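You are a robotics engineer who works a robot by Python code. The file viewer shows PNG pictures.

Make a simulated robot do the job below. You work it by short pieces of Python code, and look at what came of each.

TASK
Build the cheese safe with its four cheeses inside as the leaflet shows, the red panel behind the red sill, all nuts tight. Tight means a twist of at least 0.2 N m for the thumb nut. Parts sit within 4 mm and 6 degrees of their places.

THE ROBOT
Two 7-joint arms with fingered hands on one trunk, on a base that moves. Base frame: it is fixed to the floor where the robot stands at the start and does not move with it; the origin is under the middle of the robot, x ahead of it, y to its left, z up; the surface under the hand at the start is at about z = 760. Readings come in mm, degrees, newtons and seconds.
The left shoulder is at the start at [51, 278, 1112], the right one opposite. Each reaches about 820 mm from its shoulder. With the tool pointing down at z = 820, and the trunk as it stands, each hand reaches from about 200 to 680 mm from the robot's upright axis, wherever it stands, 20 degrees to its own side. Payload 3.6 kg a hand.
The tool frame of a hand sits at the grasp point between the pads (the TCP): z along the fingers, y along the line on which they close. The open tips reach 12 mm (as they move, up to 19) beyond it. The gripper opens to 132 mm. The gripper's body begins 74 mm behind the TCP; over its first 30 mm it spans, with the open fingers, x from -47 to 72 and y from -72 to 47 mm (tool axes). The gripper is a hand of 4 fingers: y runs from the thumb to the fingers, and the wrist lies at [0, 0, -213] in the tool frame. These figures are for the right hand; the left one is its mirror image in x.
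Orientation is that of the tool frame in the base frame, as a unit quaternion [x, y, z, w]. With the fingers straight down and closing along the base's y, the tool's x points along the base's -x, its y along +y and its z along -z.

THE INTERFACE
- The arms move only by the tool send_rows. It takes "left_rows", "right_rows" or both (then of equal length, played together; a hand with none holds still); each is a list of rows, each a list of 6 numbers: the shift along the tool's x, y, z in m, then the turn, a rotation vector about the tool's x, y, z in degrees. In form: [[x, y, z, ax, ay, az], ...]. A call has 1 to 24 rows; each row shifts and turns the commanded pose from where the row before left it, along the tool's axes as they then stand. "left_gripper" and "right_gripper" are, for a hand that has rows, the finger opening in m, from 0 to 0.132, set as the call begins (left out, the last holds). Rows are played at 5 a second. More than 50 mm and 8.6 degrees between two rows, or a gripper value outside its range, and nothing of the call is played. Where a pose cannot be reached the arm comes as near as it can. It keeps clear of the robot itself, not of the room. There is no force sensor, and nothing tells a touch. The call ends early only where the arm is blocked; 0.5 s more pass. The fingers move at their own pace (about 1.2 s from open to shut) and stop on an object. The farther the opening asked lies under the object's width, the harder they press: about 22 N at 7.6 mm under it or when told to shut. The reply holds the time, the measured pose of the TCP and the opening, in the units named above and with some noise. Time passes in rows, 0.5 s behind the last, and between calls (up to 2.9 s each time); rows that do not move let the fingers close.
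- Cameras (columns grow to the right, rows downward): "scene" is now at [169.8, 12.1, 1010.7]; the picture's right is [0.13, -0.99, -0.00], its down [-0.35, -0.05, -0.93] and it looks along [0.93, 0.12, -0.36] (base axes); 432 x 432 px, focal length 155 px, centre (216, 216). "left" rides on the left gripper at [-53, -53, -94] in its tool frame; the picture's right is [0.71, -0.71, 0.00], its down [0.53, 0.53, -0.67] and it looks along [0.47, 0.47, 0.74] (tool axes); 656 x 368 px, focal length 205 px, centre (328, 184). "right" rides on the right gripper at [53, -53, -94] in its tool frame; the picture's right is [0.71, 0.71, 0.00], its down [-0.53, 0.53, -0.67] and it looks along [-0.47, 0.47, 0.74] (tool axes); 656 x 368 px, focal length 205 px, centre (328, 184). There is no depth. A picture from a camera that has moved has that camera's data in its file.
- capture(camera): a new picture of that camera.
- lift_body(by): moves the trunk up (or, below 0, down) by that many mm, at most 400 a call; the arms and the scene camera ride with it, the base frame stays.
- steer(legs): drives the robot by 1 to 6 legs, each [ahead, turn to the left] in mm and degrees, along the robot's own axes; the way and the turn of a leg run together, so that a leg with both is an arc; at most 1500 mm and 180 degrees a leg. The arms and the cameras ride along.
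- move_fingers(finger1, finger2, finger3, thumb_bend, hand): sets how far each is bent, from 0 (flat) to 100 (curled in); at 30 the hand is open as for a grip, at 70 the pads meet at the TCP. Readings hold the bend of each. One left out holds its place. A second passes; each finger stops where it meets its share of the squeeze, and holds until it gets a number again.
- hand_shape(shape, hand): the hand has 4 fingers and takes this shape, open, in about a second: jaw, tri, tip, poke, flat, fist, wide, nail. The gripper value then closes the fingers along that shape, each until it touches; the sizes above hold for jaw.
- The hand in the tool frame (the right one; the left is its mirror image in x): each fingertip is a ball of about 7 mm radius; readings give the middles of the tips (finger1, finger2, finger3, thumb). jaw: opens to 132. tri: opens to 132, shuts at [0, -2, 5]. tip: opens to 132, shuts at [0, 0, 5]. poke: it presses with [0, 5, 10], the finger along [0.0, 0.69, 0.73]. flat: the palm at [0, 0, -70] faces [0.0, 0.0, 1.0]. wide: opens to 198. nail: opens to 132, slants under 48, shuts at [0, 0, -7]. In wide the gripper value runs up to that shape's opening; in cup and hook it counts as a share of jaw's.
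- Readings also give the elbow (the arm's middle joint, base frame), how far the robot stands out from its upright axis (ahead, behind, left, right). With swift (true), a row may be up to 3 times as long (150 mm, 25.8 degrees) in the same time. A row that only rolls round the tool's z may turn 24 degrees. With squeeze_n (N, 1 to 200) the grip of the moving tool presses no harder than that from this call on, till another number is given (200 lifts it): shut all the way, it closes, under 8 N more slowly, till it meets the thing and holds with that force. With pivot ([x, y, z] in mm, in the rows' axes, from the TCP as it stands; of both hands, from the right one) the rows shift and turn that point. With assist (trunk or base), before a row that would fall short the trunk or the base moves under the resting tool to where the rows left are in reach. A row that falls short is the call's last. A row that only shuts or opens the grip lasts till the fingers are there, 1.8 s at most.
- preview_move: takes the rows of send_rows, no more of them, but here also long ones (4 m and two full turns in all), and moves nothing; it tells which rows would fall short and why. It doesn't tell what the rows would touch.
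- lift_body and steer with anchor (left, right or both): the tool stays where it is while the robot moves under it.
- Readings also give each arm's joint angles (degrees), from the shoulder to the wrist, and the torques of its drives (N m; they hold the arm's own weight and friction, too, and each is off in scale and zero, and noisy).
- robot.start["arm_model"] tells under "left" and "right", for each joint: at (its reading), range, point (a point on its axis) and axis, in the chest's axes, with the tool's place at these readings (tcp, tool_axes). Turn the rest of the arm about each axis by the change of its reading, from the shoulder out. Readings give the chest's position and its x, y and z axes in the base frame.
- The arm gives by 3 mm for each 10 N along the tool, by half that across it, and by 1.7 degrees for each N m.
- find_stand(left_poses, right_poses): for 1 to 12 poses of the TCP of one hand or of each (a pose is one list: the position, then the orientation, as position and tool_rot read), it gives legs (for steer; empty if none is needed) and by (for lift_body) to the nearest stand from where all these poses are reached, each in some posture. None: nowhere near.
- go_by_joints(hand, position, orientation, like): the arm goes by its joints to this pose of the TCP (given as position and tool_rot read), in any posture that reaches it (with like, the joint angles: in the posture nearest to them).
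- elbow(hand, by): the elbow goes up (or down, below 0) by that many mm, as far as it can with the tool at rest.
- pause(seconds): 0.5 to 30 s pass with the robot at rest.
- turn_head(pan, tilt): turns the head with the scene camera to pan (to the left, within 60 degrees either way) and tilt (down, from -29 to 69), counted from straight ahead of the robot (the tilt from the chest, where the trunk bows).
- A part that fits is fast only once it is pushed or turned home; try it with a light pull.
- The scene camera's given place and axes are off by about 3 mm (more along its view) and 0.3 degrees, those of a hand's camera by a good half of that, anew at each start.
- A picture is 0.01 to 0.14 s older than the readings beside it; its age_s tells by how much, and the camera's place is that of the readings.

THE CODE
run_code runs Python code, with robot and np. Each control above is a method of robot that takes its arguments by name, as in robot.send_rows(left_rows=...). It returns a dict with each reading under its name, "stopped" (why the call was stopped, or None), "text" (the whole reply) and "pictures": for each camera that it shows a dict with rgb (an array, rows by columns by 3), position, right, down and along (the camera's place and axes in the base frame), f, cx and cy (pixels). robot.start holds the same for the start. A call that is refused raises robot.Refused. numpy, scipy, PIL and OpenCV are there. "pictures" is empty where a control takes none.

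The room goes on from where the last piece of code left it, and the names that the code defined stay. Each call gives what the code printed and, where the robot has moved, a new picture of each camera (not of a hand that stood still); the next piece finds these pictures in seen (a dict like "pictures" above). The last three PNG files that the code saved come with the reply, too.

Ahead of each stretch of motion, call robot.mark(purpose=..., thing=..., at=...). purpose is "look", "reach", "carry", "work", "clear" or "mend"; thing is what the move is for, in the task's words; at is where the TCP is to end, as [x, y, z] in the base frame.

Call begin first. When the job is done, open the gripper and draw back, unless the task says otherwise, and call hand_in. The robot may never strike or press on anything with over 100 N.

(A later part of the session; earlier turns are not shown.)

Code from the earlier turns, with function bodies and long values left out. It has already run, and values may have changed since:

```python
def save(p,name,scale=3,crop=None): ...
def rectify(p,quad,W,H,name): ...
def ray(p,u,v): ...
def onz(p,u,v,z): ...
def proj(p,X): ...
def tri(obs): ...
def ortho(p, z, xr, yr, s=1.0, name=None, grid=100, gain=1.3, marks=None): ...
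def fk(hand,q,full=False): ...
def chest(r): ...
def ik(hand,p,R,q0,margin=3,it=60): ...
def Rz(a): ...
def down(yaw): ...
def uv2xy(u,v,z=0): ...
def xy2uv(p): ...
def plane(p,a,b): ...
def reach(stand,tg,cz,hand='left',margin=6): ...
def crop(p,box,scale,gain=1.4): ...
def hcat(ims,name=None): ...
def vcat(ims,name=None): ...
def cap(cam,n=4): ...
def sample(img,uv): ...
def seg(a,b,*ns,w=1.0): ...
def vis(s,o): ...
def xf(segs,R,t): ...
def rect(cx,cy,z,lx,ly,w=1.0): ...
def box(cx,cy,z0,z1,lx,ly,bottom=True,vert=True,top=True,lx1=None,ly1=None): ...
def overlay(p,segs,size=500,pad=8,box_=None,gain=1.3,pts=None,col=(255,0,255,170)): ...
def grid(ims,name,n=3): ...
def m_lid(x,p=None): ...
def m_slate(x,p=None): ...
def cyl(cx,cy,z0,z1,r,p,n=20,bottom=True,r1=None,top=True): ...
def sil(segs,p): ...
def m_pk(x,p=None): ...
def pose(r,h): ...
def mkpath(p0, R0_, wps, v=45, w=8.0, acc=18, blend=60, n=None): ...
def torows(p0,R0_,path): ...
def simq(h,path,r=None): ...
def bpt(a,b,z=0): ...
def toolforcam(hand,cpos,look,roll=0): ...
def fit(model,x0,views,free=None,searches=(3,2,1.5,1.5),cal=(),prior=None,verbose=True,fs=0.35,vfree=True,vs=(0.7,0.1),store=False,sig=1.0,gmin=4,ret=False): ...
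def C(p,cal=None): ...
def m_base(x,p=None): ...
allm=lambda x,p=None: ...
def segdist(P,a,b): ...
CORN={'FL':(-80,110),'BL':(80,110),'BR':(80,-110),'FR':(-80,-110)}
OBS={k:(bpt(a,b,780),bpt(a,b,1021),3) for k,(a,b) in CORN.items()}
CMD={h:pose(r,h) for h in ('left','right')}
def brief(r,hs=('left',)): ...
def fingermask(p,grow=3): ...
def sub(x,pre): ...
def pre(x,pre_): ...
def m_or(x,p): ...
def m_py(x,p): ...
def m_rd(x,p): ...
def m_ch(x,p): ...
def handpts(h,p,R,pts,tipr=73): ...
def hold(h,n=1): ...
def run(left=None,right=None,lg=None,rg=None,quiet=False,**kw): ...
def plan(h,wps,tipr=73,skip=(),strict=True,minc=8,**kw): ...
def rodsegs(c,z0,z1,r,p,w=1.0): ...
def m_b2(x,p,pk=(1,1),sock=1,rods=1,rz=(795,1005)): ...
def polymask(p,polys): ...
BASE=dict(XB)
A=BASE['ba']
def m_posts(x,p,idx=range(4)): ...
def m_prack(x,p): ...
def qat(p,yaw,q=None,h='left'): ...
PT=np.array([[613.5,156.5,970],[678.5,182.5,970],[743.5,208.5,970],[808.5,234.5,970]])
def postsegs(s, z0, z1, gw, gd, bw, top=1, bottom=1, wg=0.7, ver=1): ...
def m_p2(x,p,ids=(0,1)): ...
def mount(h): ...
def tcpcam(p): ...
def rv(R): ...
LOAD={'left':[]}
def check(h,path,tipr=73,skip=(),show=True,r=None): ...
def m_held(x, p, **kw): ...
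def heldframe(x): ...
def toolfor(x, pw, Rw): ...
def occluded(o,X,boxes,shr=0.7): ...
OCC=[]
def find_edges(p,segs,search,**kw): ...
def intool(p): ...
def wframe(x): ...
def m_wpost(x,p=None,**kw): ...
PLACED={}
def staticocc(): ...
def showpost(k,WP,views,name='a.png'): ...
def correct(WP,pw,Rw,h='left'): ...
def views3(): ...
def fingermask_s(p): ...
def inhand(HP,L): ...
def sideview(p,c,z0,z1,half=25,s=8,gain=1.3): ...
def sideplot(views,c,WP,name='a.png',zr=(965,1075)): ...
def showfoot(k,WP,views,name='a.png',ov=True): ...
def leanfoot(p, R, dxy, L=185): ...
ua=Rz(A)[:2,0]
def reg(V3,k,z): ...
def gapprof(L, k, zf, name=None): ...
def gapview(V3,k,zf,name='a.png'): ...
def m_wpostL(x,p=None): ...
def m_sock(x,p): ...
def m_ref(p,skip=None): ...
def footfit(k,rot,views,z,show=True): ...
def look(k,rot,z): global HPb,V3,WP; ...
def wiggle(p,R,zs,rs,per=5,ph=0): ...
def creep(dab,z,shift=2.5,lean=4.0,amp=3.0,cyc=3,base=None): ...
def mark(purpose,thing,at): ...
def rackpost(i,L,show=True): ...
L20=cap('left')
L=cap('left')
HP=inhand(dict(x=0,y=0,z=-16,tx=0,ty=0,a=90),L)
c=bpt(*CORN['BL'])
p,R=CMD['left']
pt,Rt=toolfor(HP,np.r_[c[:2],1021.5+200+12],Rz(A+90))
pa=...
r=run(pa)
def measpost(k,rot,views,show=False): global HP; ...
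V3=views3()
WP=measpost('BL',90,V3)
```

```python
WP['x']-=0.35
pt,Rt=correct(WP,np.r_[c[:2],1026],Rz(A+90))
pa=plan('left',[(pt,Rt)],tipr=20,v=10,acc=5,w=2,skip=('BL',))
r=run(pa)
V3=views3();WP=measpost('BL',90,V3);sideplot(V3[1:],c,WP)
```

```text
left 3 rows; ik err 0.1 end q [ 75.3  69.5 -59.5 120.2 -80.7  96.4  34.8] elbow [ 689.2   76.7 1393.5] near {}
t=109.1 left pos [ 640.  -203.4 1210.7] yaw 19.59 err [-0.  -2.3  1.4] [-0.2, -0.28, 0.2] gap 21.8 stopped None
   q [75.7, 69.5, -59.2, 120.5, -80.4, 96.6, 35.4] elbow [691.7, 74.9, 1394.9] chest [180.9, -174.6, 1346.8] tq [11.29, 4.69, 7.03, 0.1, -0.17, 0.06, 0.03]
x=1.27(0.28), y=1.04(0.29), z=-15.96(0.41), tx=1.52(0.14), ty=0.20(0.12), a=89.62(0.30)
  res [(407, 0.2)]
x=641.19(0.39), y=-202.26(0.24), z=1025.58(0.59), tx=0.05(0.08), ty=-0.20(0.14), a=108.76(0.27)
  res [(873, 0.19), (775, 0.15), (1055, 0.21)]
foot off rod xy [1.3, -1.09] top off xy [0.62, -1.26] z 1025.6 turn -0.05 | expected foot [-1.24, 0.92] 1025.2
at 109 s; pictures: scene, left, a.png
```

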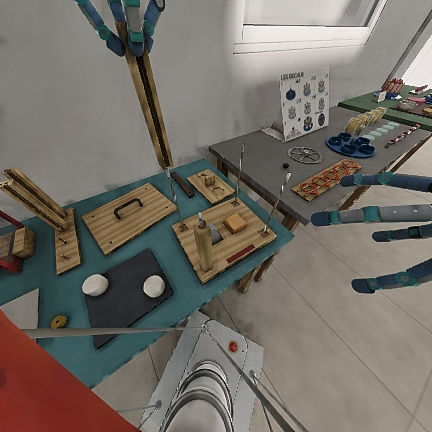

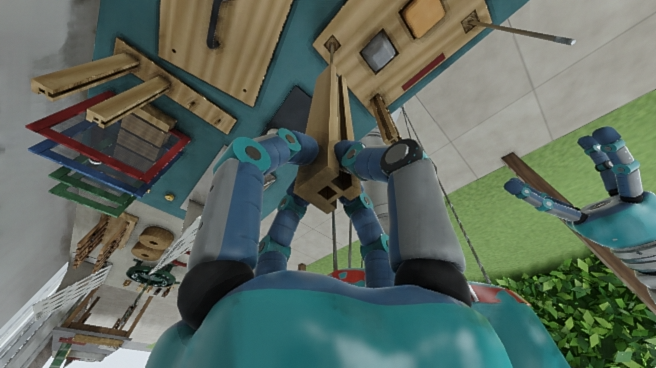

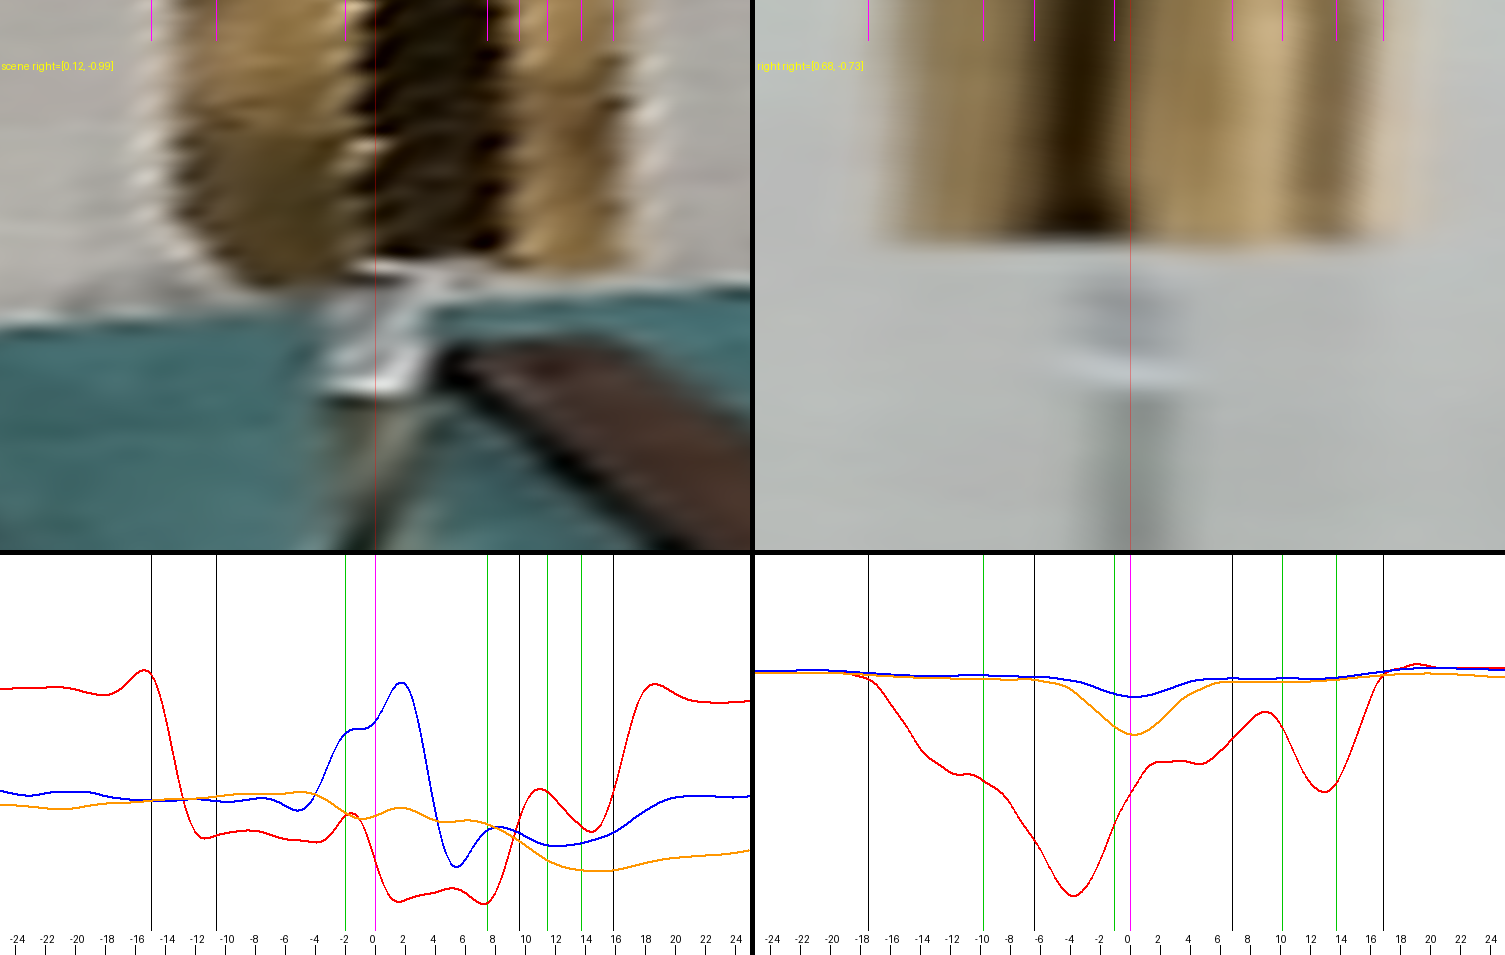

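```python
p,R=CMD['left'];q_=p+[-0.9,1.25,0]
r=run([(q_,R)]+[(q_+[0,0,-z],R) for z in (1.5,4,7,11,16)])
V3=views3();WP=measpost('BL',90,V3);showpost('BL',WP,V3)
```

```text
t=110.8 left pos [ 638.3 -200.3 1193.7] yaw 19.59 err [-0.8 -0.5  0.4] [-0.2, -0.28, 0.2] gap 21.3 stopped None
   q [74.1, 69.8, -61.0, 121.7, -82.6, 94.3, 35.5] elbow [690.6, 78.7, 1391.1] chest [181.6, -176.2, 1349.3] tq [11.09, 4.79, 6.88, 0.37, -0.16, 0.09, 0.03]
x=1.38(0.27), y=1.09(0.28), z=-15.96(0.40), tx=1.58(0.13), ty=0.00(0.11), a=89.59(0.29)
  res [(414, 0.2)]
x=641.10(0.38), y=-199.99(0.25), z=1009.39(0.59), tx=0.03(0.08), ty=-0.48(0.13), a=108.82(0.28)
  res [(906, 0.19), (732, 0.17), (1066, 0.2)]
foot off rod xy [1.21, 1.17] top off xy [-0.47, 1.08] z 1009.4 turn 0.01 | expected foot [-1.55, 2.22] 1009.2
at 111 s; pictures: scene, left, a.png
```

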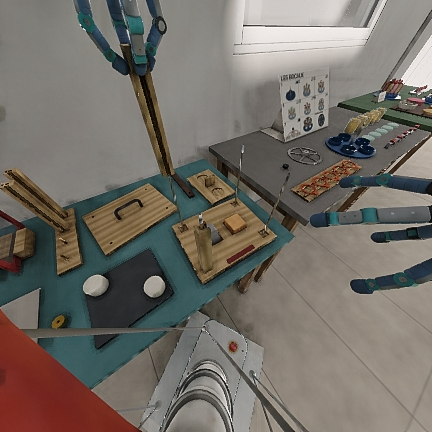

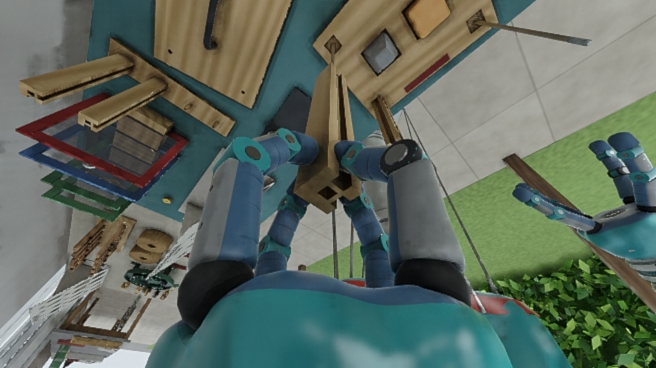

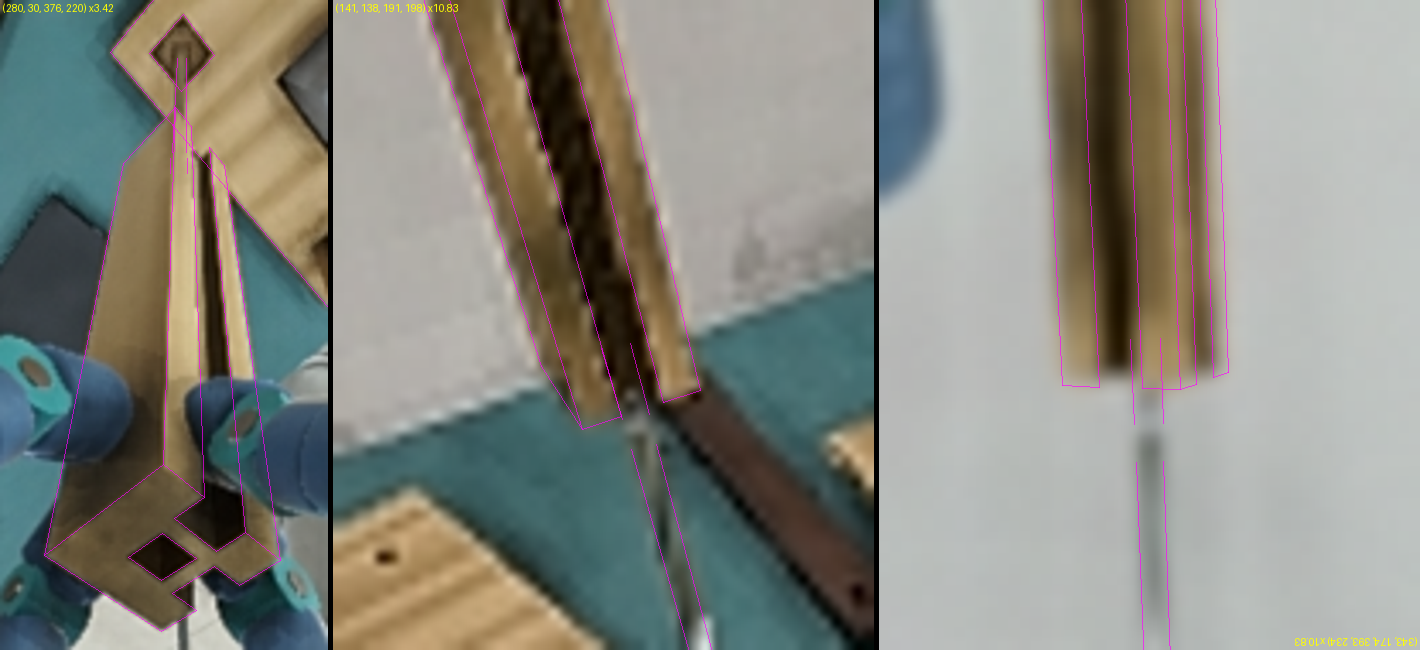

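```python
def slide(WP,k,rot,zf=784.5):
    c=bpt(*CORN[k]);pt,Rt=correct(WP,np.r_[c[:2],WP['z']],Rz(A+rot));dz=WP['z']-zf
    return plan('left',[(pt+[0,0,-25],Rt,15),(pt+[0,0,-dz+8],None,25,0),(pt+[0,0,-dz],None,4)],tipr=20,v=25,acc=7,skip=(k,'post'+k))
WP['x']-=0.4;WP['ty']+=0.1
r=run(slide(WP,'BL',90))
HPb=HP;look('BL',90,786)
```

```text
left 15 rows; ik err 0.3 end q [  53.4   57.8  -75.7  110.6 -111.    75.3   32.6] elbow [ 679.9   65.1 1272.1] near {}
t=114.3 left pos [ 640.  -201.3  969.8] yaw 19.47 err [ 0.4 -0.4  1.4] [-0.06, 0.06, 0.11] gap 21.8 stopped None
   q [54.8, 58.3, -75.9, 111.5, -109.9, 75.7, 33.4] elbow [682.5, 65.3, 1275.1] chest [181.3, -174.2, 1343.5] tq [11.28, 5.25, 6.7, 2.58, -0.15, -0.12, 0.02]
x=1.59(0.39), y=1.09(0.35), z=-16.03(0.54), tx=1.80(0.17), ty=-0.36(0.18), a=89.78(0.37)
  res [(407, 0.26)]
tcp by camera [ 640.8 -202.2  970. ] cmd [ 639.6 -200.9  968.4]
foot ab [-0.85, 0.27] top ab [-0.22, -0.79] z 786.4 turn 0.77
at 114 s; pictures: scene, left, a.png
```

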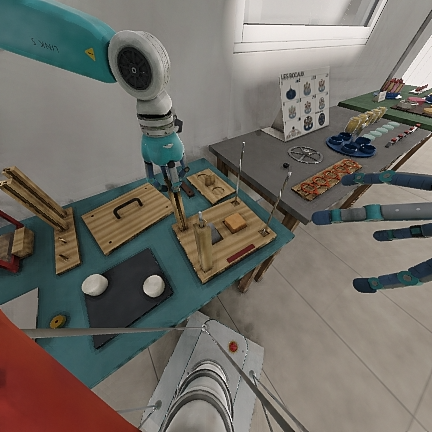

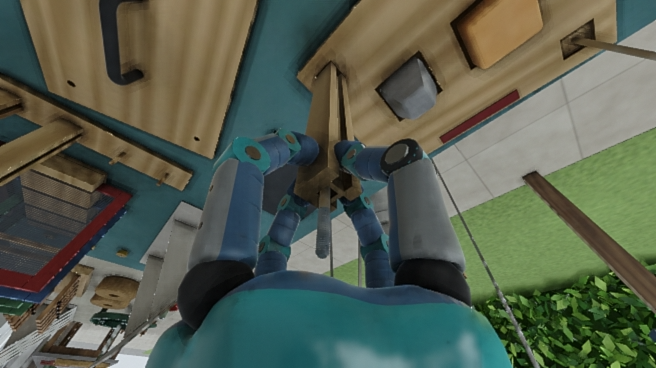

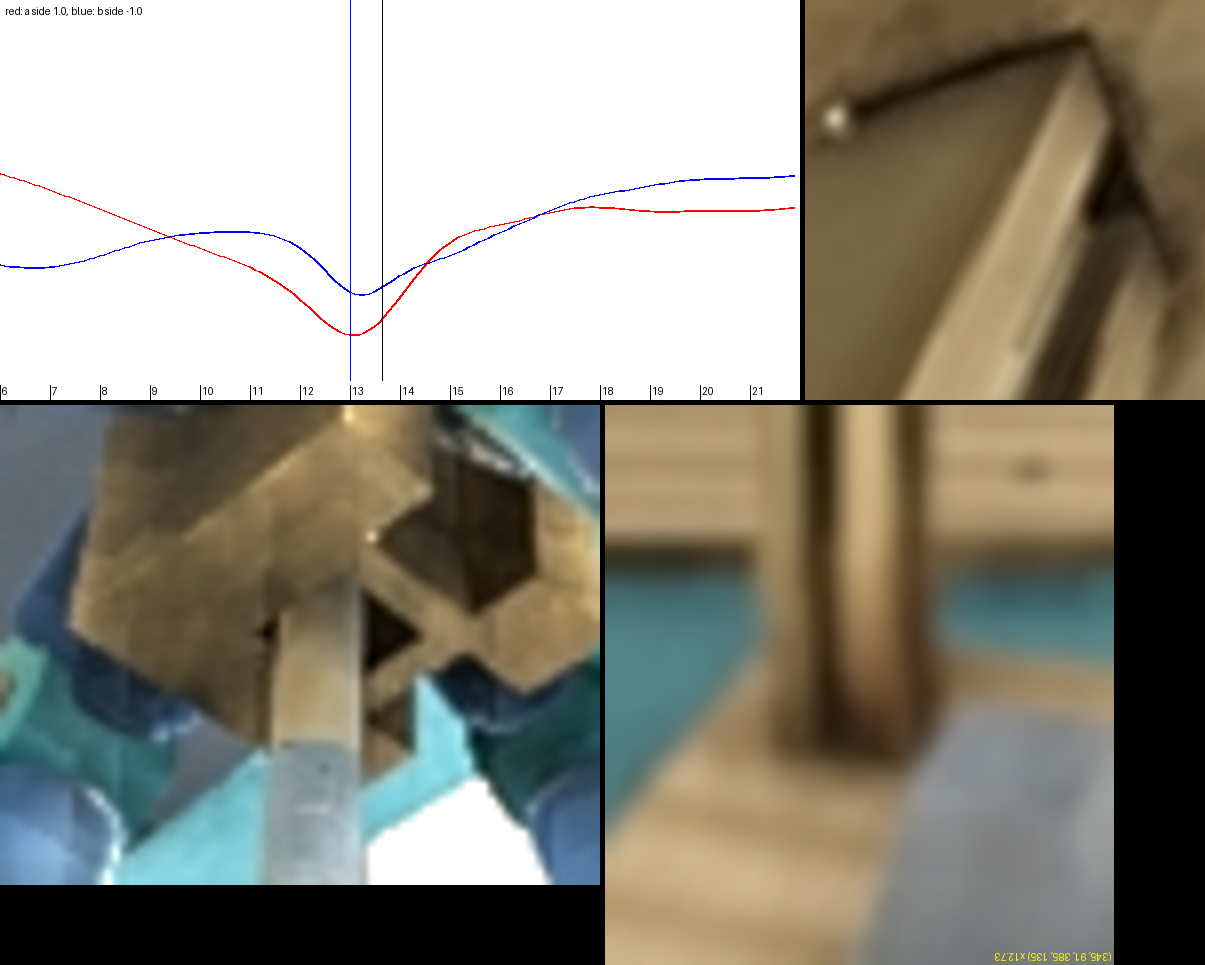

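```python
def creep(dab,top,turn,z,lean=3.5,amp=3.0,cyc=2,push=1.2):
    p,R=CMD['left'];B=Rz(A)[:2,:2];d=np.array(dab,float);d/=np.linalg.norm(d);d=B@d
    ctr=p[:2]-B@np.array(top,float);R=Rz(-turn)@R
    _,R2=leanfoot(p,R,lean*d);q_=np.r_[ctr+push*d,z]
    path=[]
    for i in range(cyc):path+=[(q_,Rz(a)@R2) for a in (amp,0,-amp,0)]
    return path,ctr
mark('work','second post',[*c[:2],965])
pa,ctr=creep((1,-0.1),(-0.6,-0.8),0.6,968.2)
r=run(pa);look('BL',90,785)
```

```text
t=116.4 left pos [ 640.  -201.4  969.5] yaw 18.91 err [-1.  -1.7  1.3] [0.05, -0.33, 0.1] gap 22.3 stopped None
   q [54.8, 58.1, -76.2, 111.9, -111.4, 76.5, 33.8] elbow [683.2, 59.6, 1273.5] chest [180.9, -174.3, 1343.4] tq [10.02, 5.0, 5.99, 1.56, -0.49, 0.13, 0.05]
x=0.56(0.31), y=0.94(0.30), z=-16.75(0.49), tx=1.58(0.13), ty=2.06(0.11), a=89.41(0.33)
  res [(413, 0.22)]
tcp by camera [ 642.2 -200.9  969.5] cmd [ 641.  -199.7  968.2]
foot ab [-0.55, 0.17] top ab [1.6, -0.32] z 786.6 turn -0.41
at 116 s; pictures: scene, a.png
```

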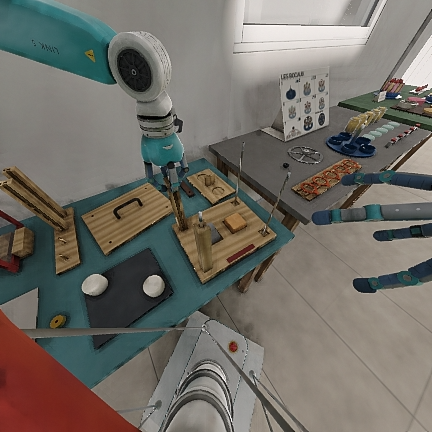

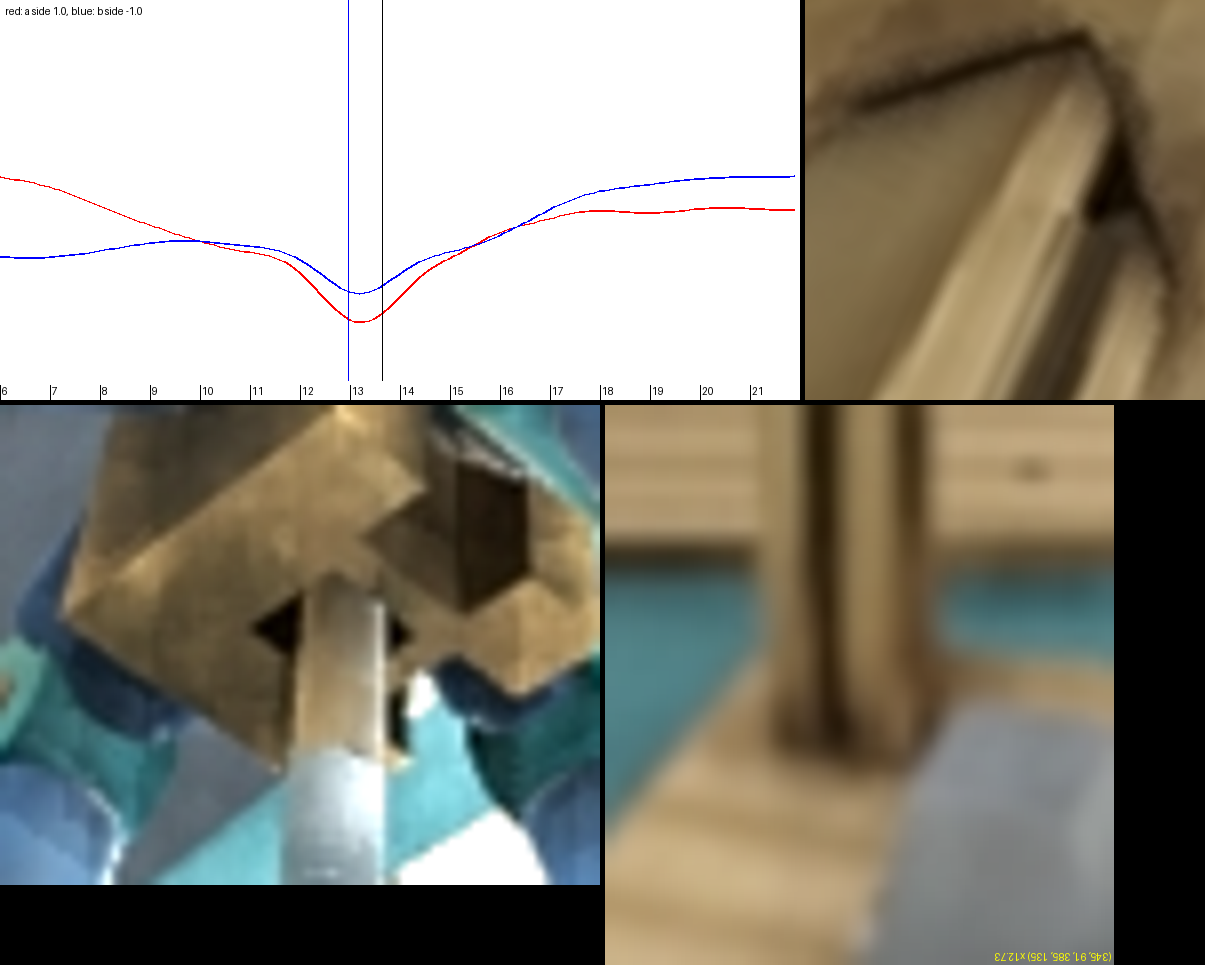

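```python
p,R=CMD['left'];q_=np.r_[p[:2]+0.5*ua,969.0]
r=run([(q_,Rz(a+0.3)@R) for a in (3,0,-3,0)*2]);look('BL',90,785)
```

```text
t=118.5 left pos [ 640.3 -201.4  969.1] yaw 19.35 err [-1.2 -1.9  0.1] [-0.26, 0.08, 0.26] gap 22.1 stopped None
   q [54.3, 58.3, -75.7, 111.8, -111.2, 76.1, 33.7] elbow [682.2, 65.5, 1274.2] chest [180.9, -174.5, 1343.4] tq [11.32, 6.62, 6.76, 1.56, -0.79, 0.52, 0.08]
x=0.95(0.33), y=0.80(0.31), z=-16.74(0.48), tx=1.28(0.16), ty=1.35(0.17), a=89.71(0.36)
  res [(400, 0.23)]
tcp by camera [ 642.5 -200.8  969.1] cmd [ 641.5 -199.5  969. ]
foot ab [0.87, -0.17] top ab [1.48, -0.24] z 786.0 turn 0.18
at 119 s; pictures: scene, a.png
```

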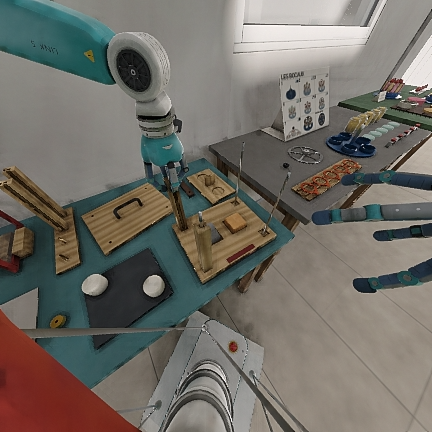

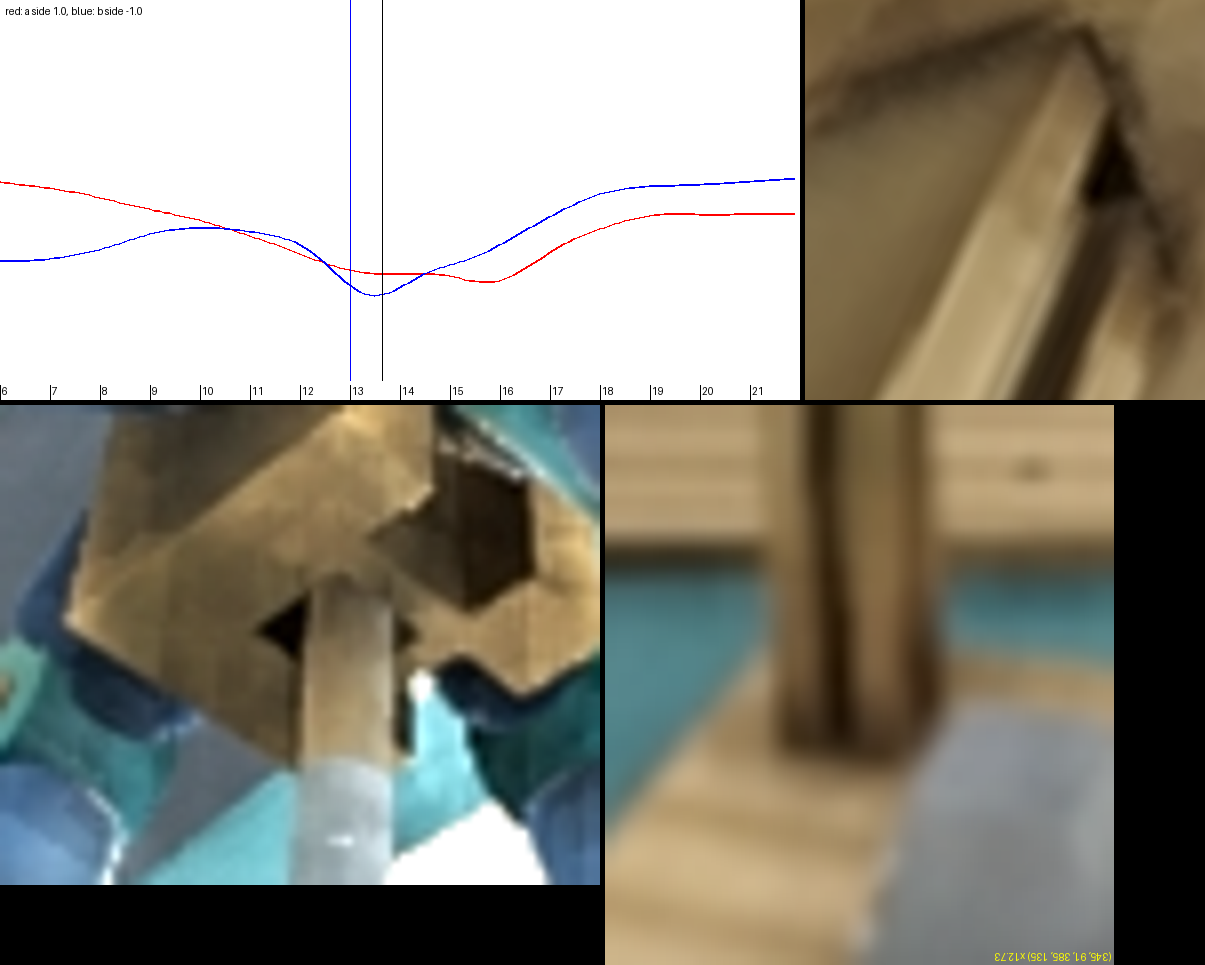

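```python
p,R=CMD['left']
r=run([(np.r_[p[:2],967],R),(np.r_[p[:2]-0.5*ua,964.5],R),(np.r_[p[:2]-1.0*ua,962],R)]);look('BL',90,782)
```

```text
t=119.6 left pos [ 640.5 -201.2  965.1] yaw 19.48 err [-0.1 -1.4  3.1] [-0.24, -0.04, 0.39] gap 22.4 stopped None
   q [53.9, 57.9, -75.9, 111.4, -111.9, 75.8, 33.8] elbow [680.5, 65.4, 1270.3] chest [180.2, -174.6, 1343.1] tq [9.03, 4.88, 4.95, 1.67, -0.29, 0.06, 0.03]
x=0.82(0.36), y=0.83(0.32), z=-17.09(0.54), tx=1.24(0.19), ty=1.18(0.20), a=89.52(0.37)
  res [(398, 0.26)]
tcp by camera [ 642.3 -200.9  963.8] cmd [ 640.6 -199.8  962. ]
foot ab [0.69, 0.51] top ab [1.45, -0.3] z 781.4 turn 0.18
at 120 s; pictures: scene, left, a.png
```

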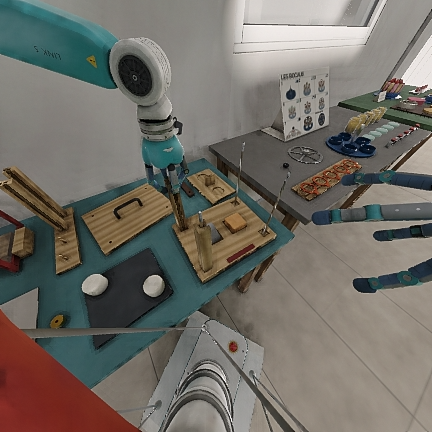

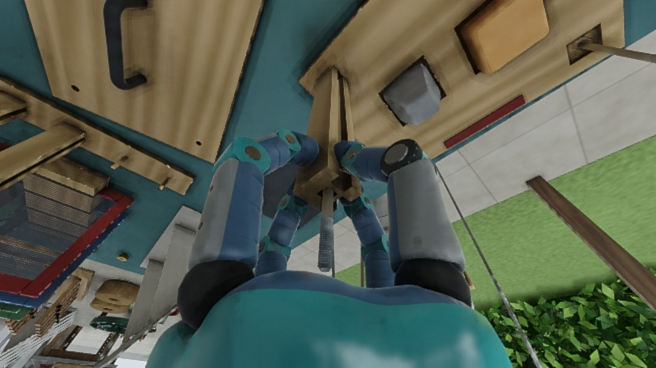

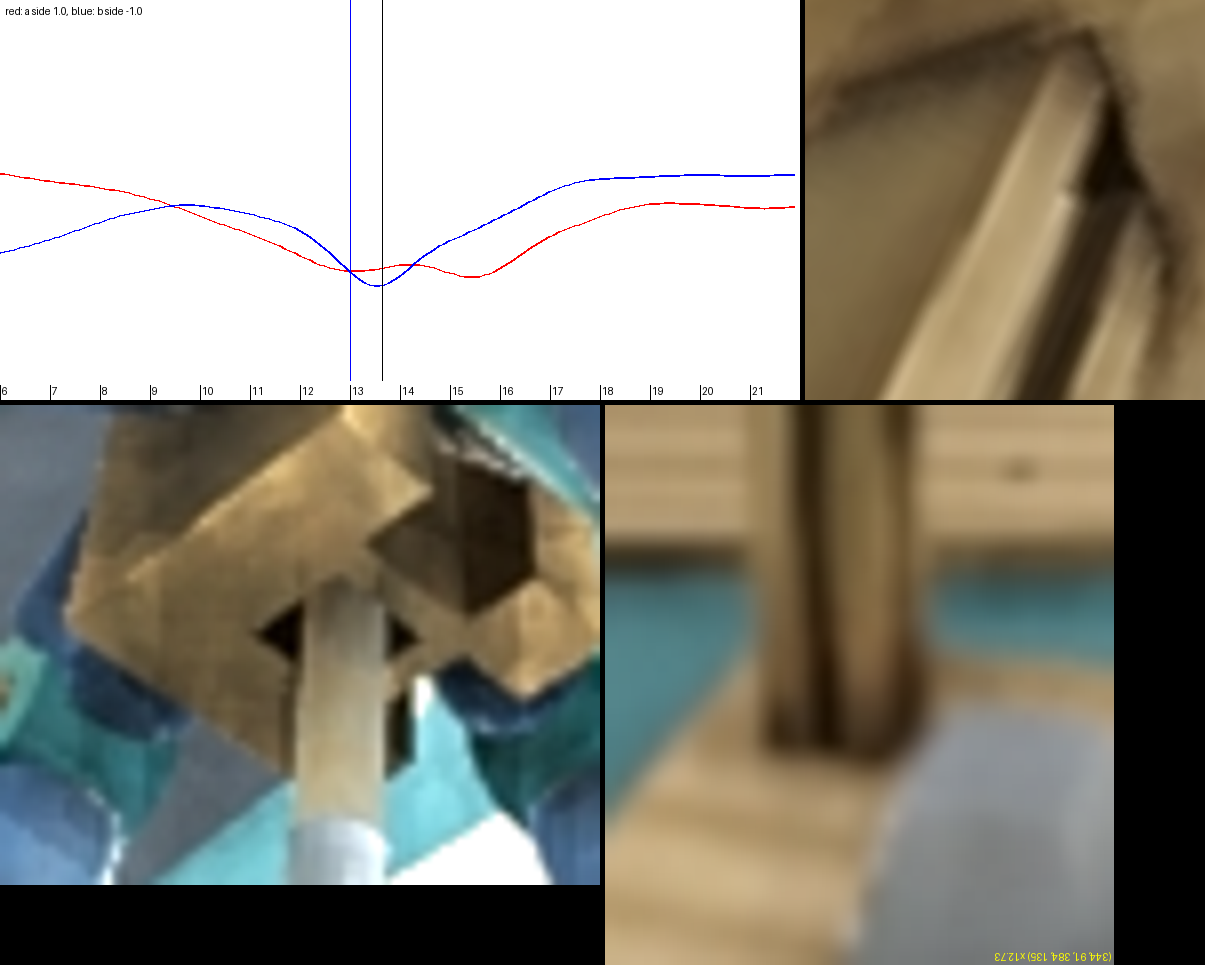

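```python
PLACED['BL']=WP;LOAD['left']=[]
OBS['postBL']=(bpt(*CORN['BL'],790),bpt(*CORN['BL'],965),18)
p,R=CMD['left']
OBS['post2']=(np.r_[PT[2][:2],760],np.r_[PT[2][:2],955],18)
pa=plan('left',[([p[0],p[1],1060],down(19),None,30),([PT[2][0],PT[2][1],1035],down(22),None,25),([PT[2][0],PT[2][1],1005],None,20)],tipr=32,skip=('BL','postBL'))
mark('clear','second post',[p[0],p[1],1055]);r=run([(p+[0,0,1.5],R)],lg=50,quiet=True)
mark('reach','third post',[*PT[2][:2],956]);r=run(pa)
L21=cap('left');h1=rackpost(2,L21)
```

```text
left 15 rows; ik err 0.1 end q [ 31.8 111.9 -84.7 100.9 -69.4  37.9 -42.4] elbow [ 564.5  262.9 1438.9] near {'post2': (29, 'tip', 14), 'post3': (30, 'tip', 14)}
t=123.9 left pos [ 741.1  208.8 1005.3] yaw 22.01 err [-2.   1.2  0.3] [0.04, -0.22, 0.01] gap 50.5 stopped None
   q [29.7, 112.6, -82.9, 101.8, -69.5, 37.2, -42.0] elbow [565.6, 265.5, 1444.2] chest [180.2, -174.7, 1343.8] tq [2.91, 11.86, 4.66, -0.4, -0.22, -0.07, 0.04]
x=0.85(0.30), y=0.35(0.31), z=34.50(0.70), tx=-0.09(0.14), ty=0.36(0.19), a=0.18(0.40)
  res [(255, 0.16)]
post top by command pose [742.2 207.6 970.5] lean [-0.05, 0.37, 0.18] | tcp by camera [ 1.   0.5 -1.2]
at 124 s; pictures: scene, left, a.png
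```

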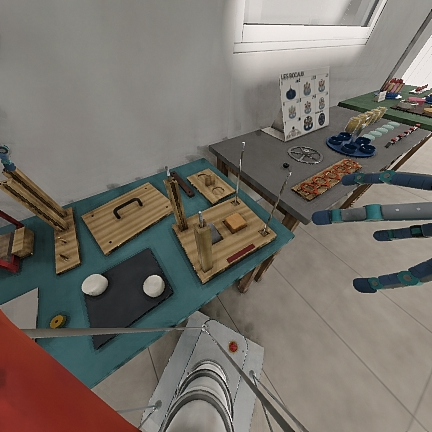

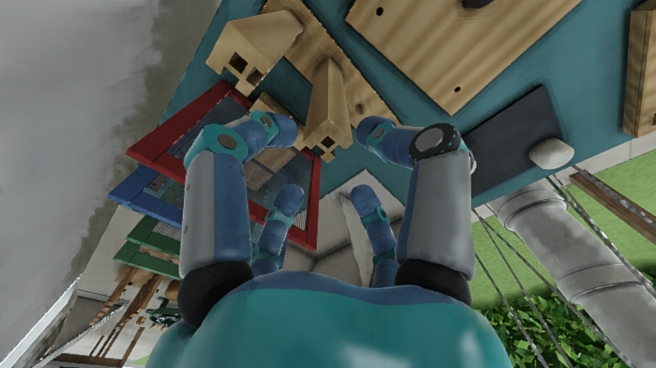

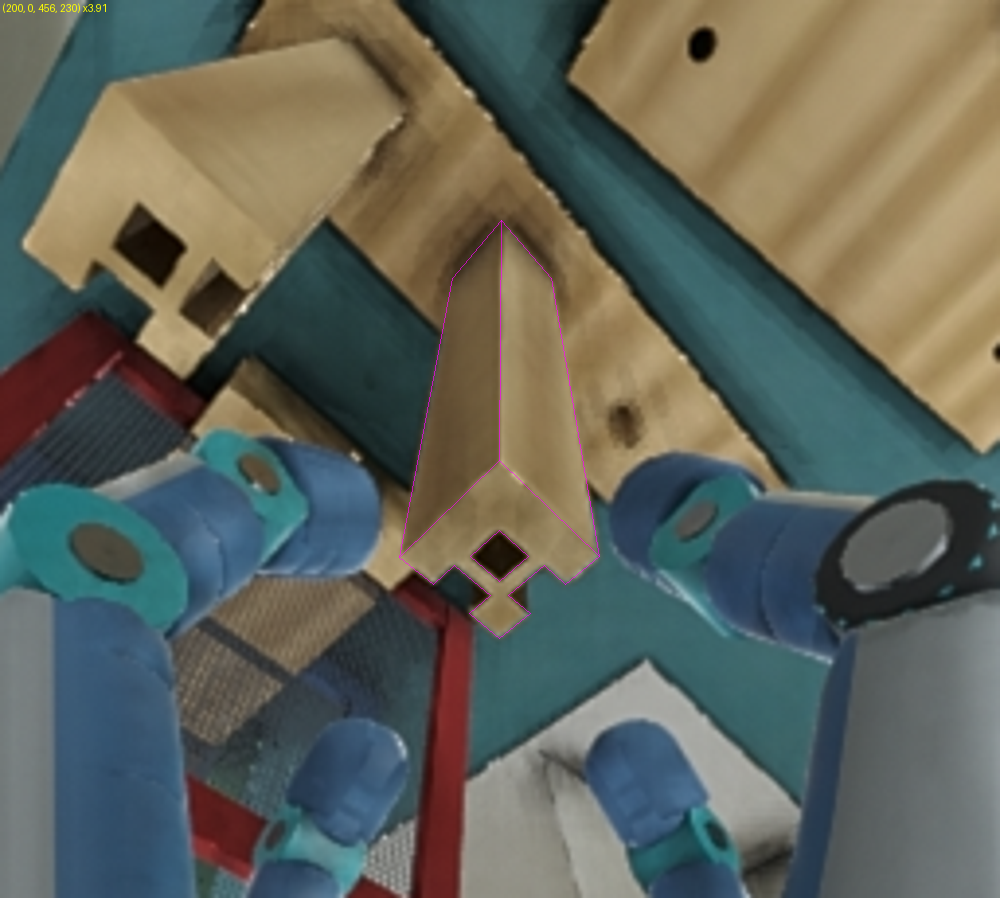

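```python
p,R=CMD['left']
pa=plan('left',[([p[0]-0.7,p[1],955],None)],tipr=32,v=25,acc=10,skip=('post2',),minc=-8)
r=run(pa,quiet=True)
r=run(hold('left'),lg=18)
L=cap('left');L['mask']=fingermask(L);HP=inhand(dict(x=0,y=0,z=-16,tx=0,ty=0,a=0),L);L22=L
del OBS['post2'];LOAD['left']=[(0,0,z,16) for z in (0,30,60,90,120,150,170)]
c=bpt(*CORN['BR']);p,R=CMD['left']
pt,Rt=toolfor(dict(HP,tx=HP['tx']+1.0),np.r_[c[:2],1021.5+200+12],Rz(A))
pa=plan('left',[([p[0],p[1],1010],None,18,20),([750,-60,1200],None,None,100),(pt+[10,70,14],Rt,None,40),(pt,None,25)],tipr=20,w=8.5,acc=14,minc=0,v=45)
mark('carry','third post',[*c[:2],965]);r=run(pa)
V3=views3();WP=measpost('BR',0,V3);sideplot(V3[1:],c,WP)
```

```text
left 5 rows; ik err 0.2 end q [ 27.7 104.6 -84.8  96.  -71.9  33.2 -40.8] elbow [ 582.8  258.6 1404. ] near {'post3': (-4, 'finger', 4)}
t=126.6 left pos [740.4 207.8 956.8] yaw 22.15 err [-2.   0.2  1.8] [0.07, -0.34, 0.15] gap 25.0 stopped None
   q [27.0, 105.6, -84.2, 97.4, -72.6, 32.7, -39.8] elbow [579.7, 258.7, 1407.6] chest [180.3, -174.7, 1343.8] tq [3.54, 12.61, 4.54, -0.27, -0.29, 0.2, 0.06]
x=1.10(0.24), y=1.57(0.25), z=-14.83(0.39), tx=0.05(0.10), ty=0.31(0.12), a=0.01(0.30)
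  res [(309, 0.14)]
left 22 rows; ik err 0.2 end q [ 88.5  31.1 -63.1  59.6 -92.8 101.   12.7] elbow [ 653.5 -134.9 1383.5] near {'post3': (4, 'finger', 0), 'BR': (9, 'load', 21)}
t=132.2 left pos [ 713.6 -409.6 1221.2] yaw 18.89 err [1.2 0.7 2.5] [-0.17, -0.01, 0.08] gap 25.5 stopped None
   q [90.3, 32.4, -66.7, 60.5, -89.2, 99.1, 13.3] elbow [656.9, -132.8, 1393.9] chest [181.4, -175.5, 1343.9] tq [16.32, 5.0, 6.41, 0.97, -0.21, 0.05, 0.03]
x=1.66(0.26), y=1.74(0.26), z=-14.38(0.39), tx=-0.19(0.11), ty=-0.15(0.13), a=0.05(0.28)
  res [(308, 0.13)]
x=713.11(0.59), y=-404.01(0.32), z=1034.49(0.52), tx=1.29(0.09), ty=-0.06(0.17), a=18.98(0.28)
  res [(671, 0.16), (818, 0.18), (739, 0.17)]
foot off rod xy [2.29, 5.41] top off xy [2.08, 0.9] z 1034.5 turn 0.17 | expected foot [-0.44, 4.62] 1033.1
at 132 s; pictures: scene, left, a.png
```

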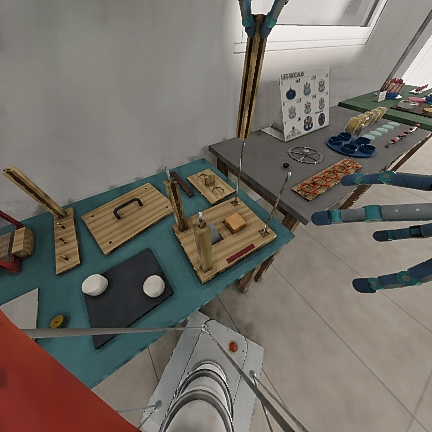

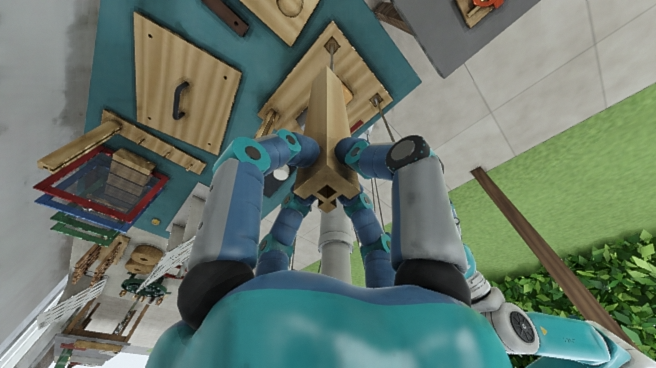

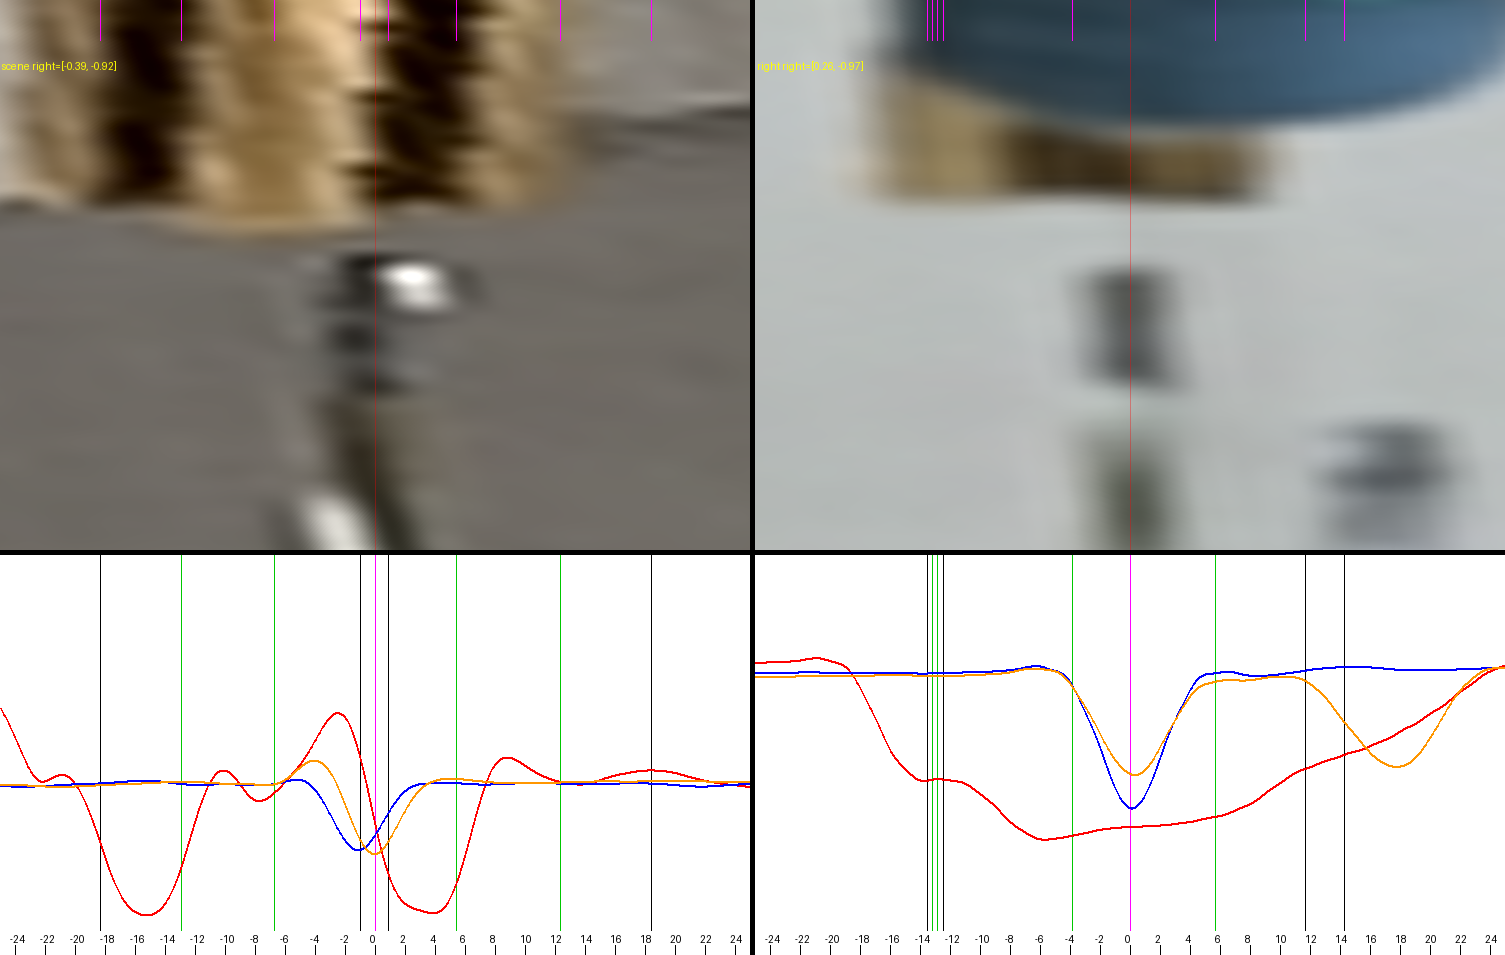

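```python
WP['x']+=0.2
pt,Rt=correct(WP,np.r_[c[:2],1026],Rz(A))
r=run(plan('left',[(pt,Rt)],tipr=20,v=10,acc=5,w=2,skip=('BR',)))
V3=views3();WP=measpost('BR',0,V3);sideplot(V3[1:],c,WP)
```

```text
left 3 rows; ik err 0.1 end q [ 88.9  32.8 -66.7  62.4 -89.8  97.1  14. ] elbow [ 658.4 -128.4 1386.4] near {}
t=133.3 left pos [ 710.5 -411.2 1211.3] yaw 19.11 err [0.4 0.3 1. ] [0.09, -0.12, 0.48] gap 26.1 stopped None
   q [89.1, 33.1, -66.6, 63.1, -89.7, 97.4, 14.8] elbow [659.1, -127.0, 1386.0] chest [181.3, -175.7, 1343.9] tq [16.36, 4.09, 6.51, 0.83, -0.19, 0.05, -0.01]
x=1.71(0.24), y=1.79(0.25), z=-14.57(0.38), tx=-0.11(0.10), ty=-0.17(0.11), a=0.09(0.27)
  res [(320, 0.13)]
x=710.99(0.52), y=-409.27(0.29), z=1025.82(0.47), tx=0.15(0.09), ty=-0.26(0.15), a=19.08(0.27)
  res [(661, 0.15), (807, 0.17), (745, 0.18)]
foot off rod xy [0.16, 0.15] top off xy [-0.74, -0.38] z 1025.8 turn 0.27 | expected foot [-2.84, -1.04] 1024.8
at 133 s; pictures: scene, left, a.png
```

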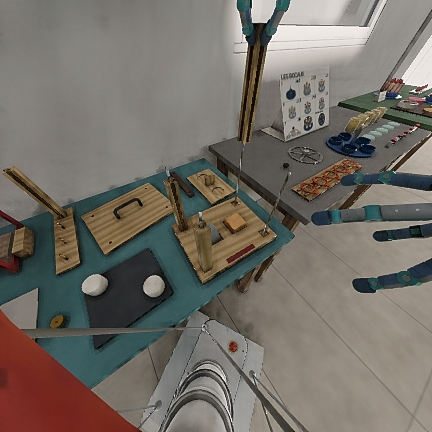

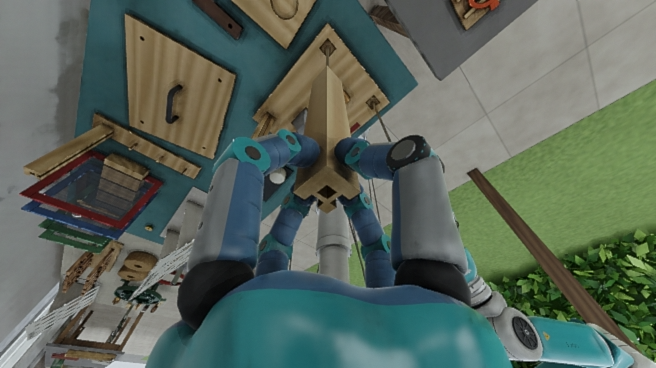

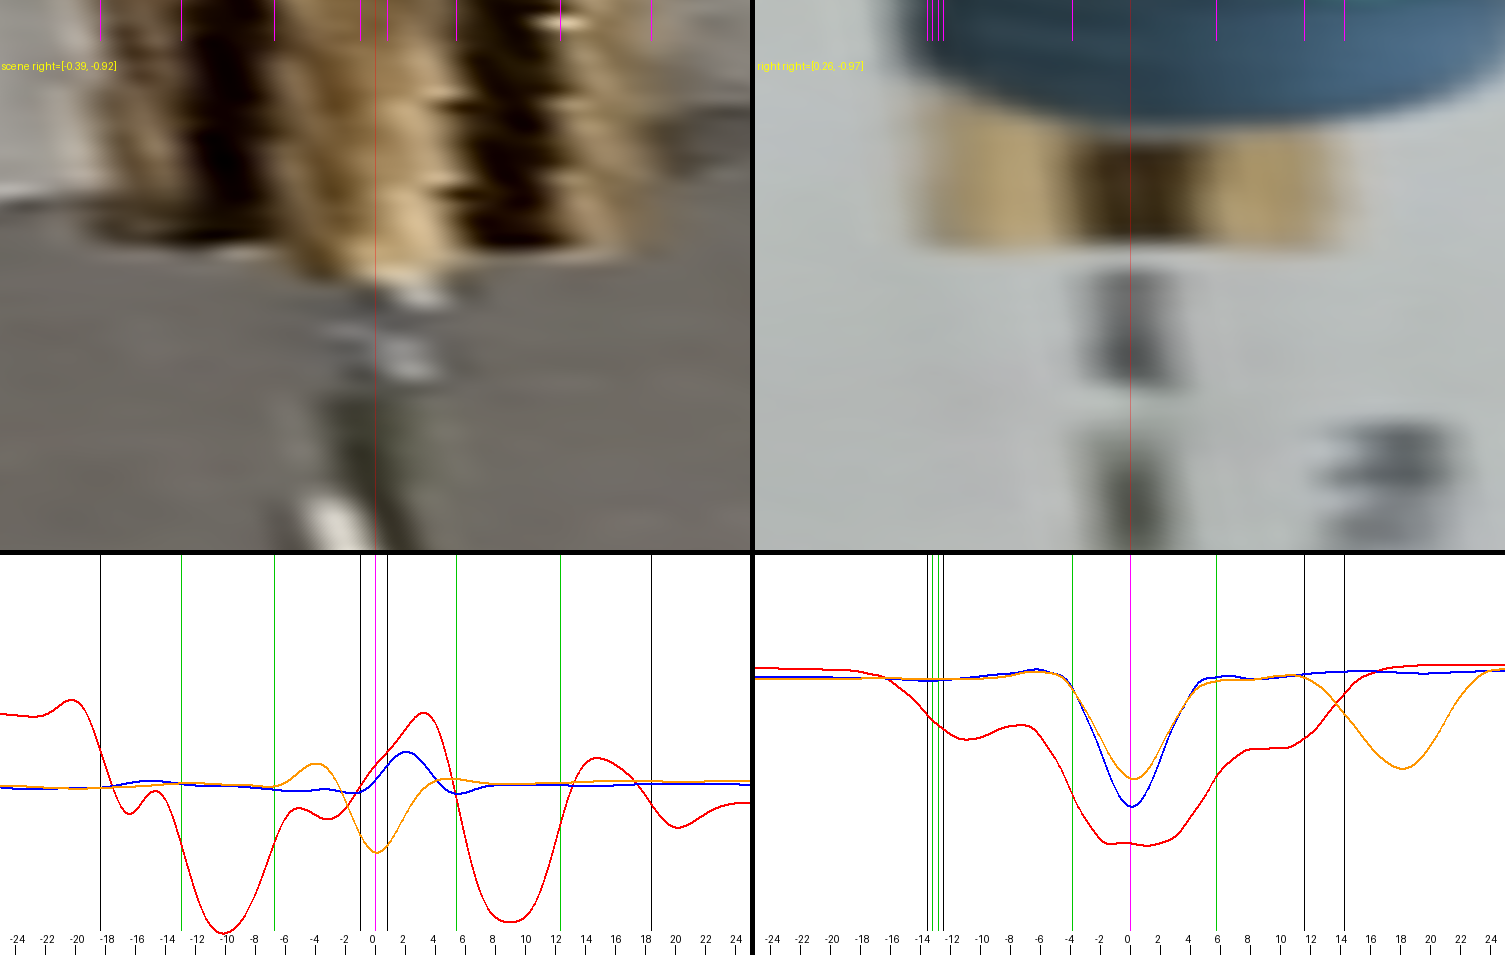

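```python
p,R=CMD['left']
r=run([(p+[0,0,-z],R) for z in (2,5,9,14)],quiet=True)
z0=HP['z'];V3=views3();WP=measpost('BR',0,V3)
assert abs(HP['z']-z0)<1 and WP['z']<1015,'did not enter'
r=run(slide(WP,'BR',0))
HPb=HP;look('BR',0,786)
```

```text
x=1.85(0.25), y=1.96(0.25), z=-14.45(0.39), tx=0.11(0.10), ty=-0.36(0.11), a=0.09(0.27)
  res [(318, 0.14)]
x=712.16(0.48), y=-409.98(0.26), z=1010.43(0.37), tx=0.07(0.09), ty=-0.35(0.16), a=19.11(0.28)
  res [(656, 0.15), (735, 0.16), (773, 0.16)]
foot off rod xy [1.33, -0.56] top off xy [0.1, -0.81] z 1010.4 turn 0.3 | expected foot [-2.16, -1.43] 1010.7
left 15 rows; ik err 0.2 end q [  70.1   21.4  -74.9   49.5 -100.3   75.2    7.5] elbow [ 631.9 -142.6 1261.4] near {}
t=138.1 left pos [ 710.3 -410.2  972.7] yaw 18.53 err [0.4 0.5 2.4] [-0.14, -0.06, 0.2] gap 26.9 stopped None
   q [70.5, 21.9, -75.3, 50.3, -99.9, 75.1, 8.3] elbow [633.2, -142.9, 1263.8] chest [181.3, -175.2, 1343.9] tq [15.56, 1.88, 5.57, 2.38, 0.12, -0.19, 0.07]
x=1.78(0.29), y=1.82(0.29), z=-14.76(0.45), tx=-0.22(0.11), ty=-0.28(0.11), a=-0.22(0.36)
  res [(312, 0.18)]
tcp by camera [ 712.3 -411.1  970.5] cmd [ 709.9 -410.7  970.3]
foot ab [-2.12, 0.85] top ab [-0.61, -0.25] z 785.7 turn -0.5
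at 138 s; pictures: scene, left, a.png
```

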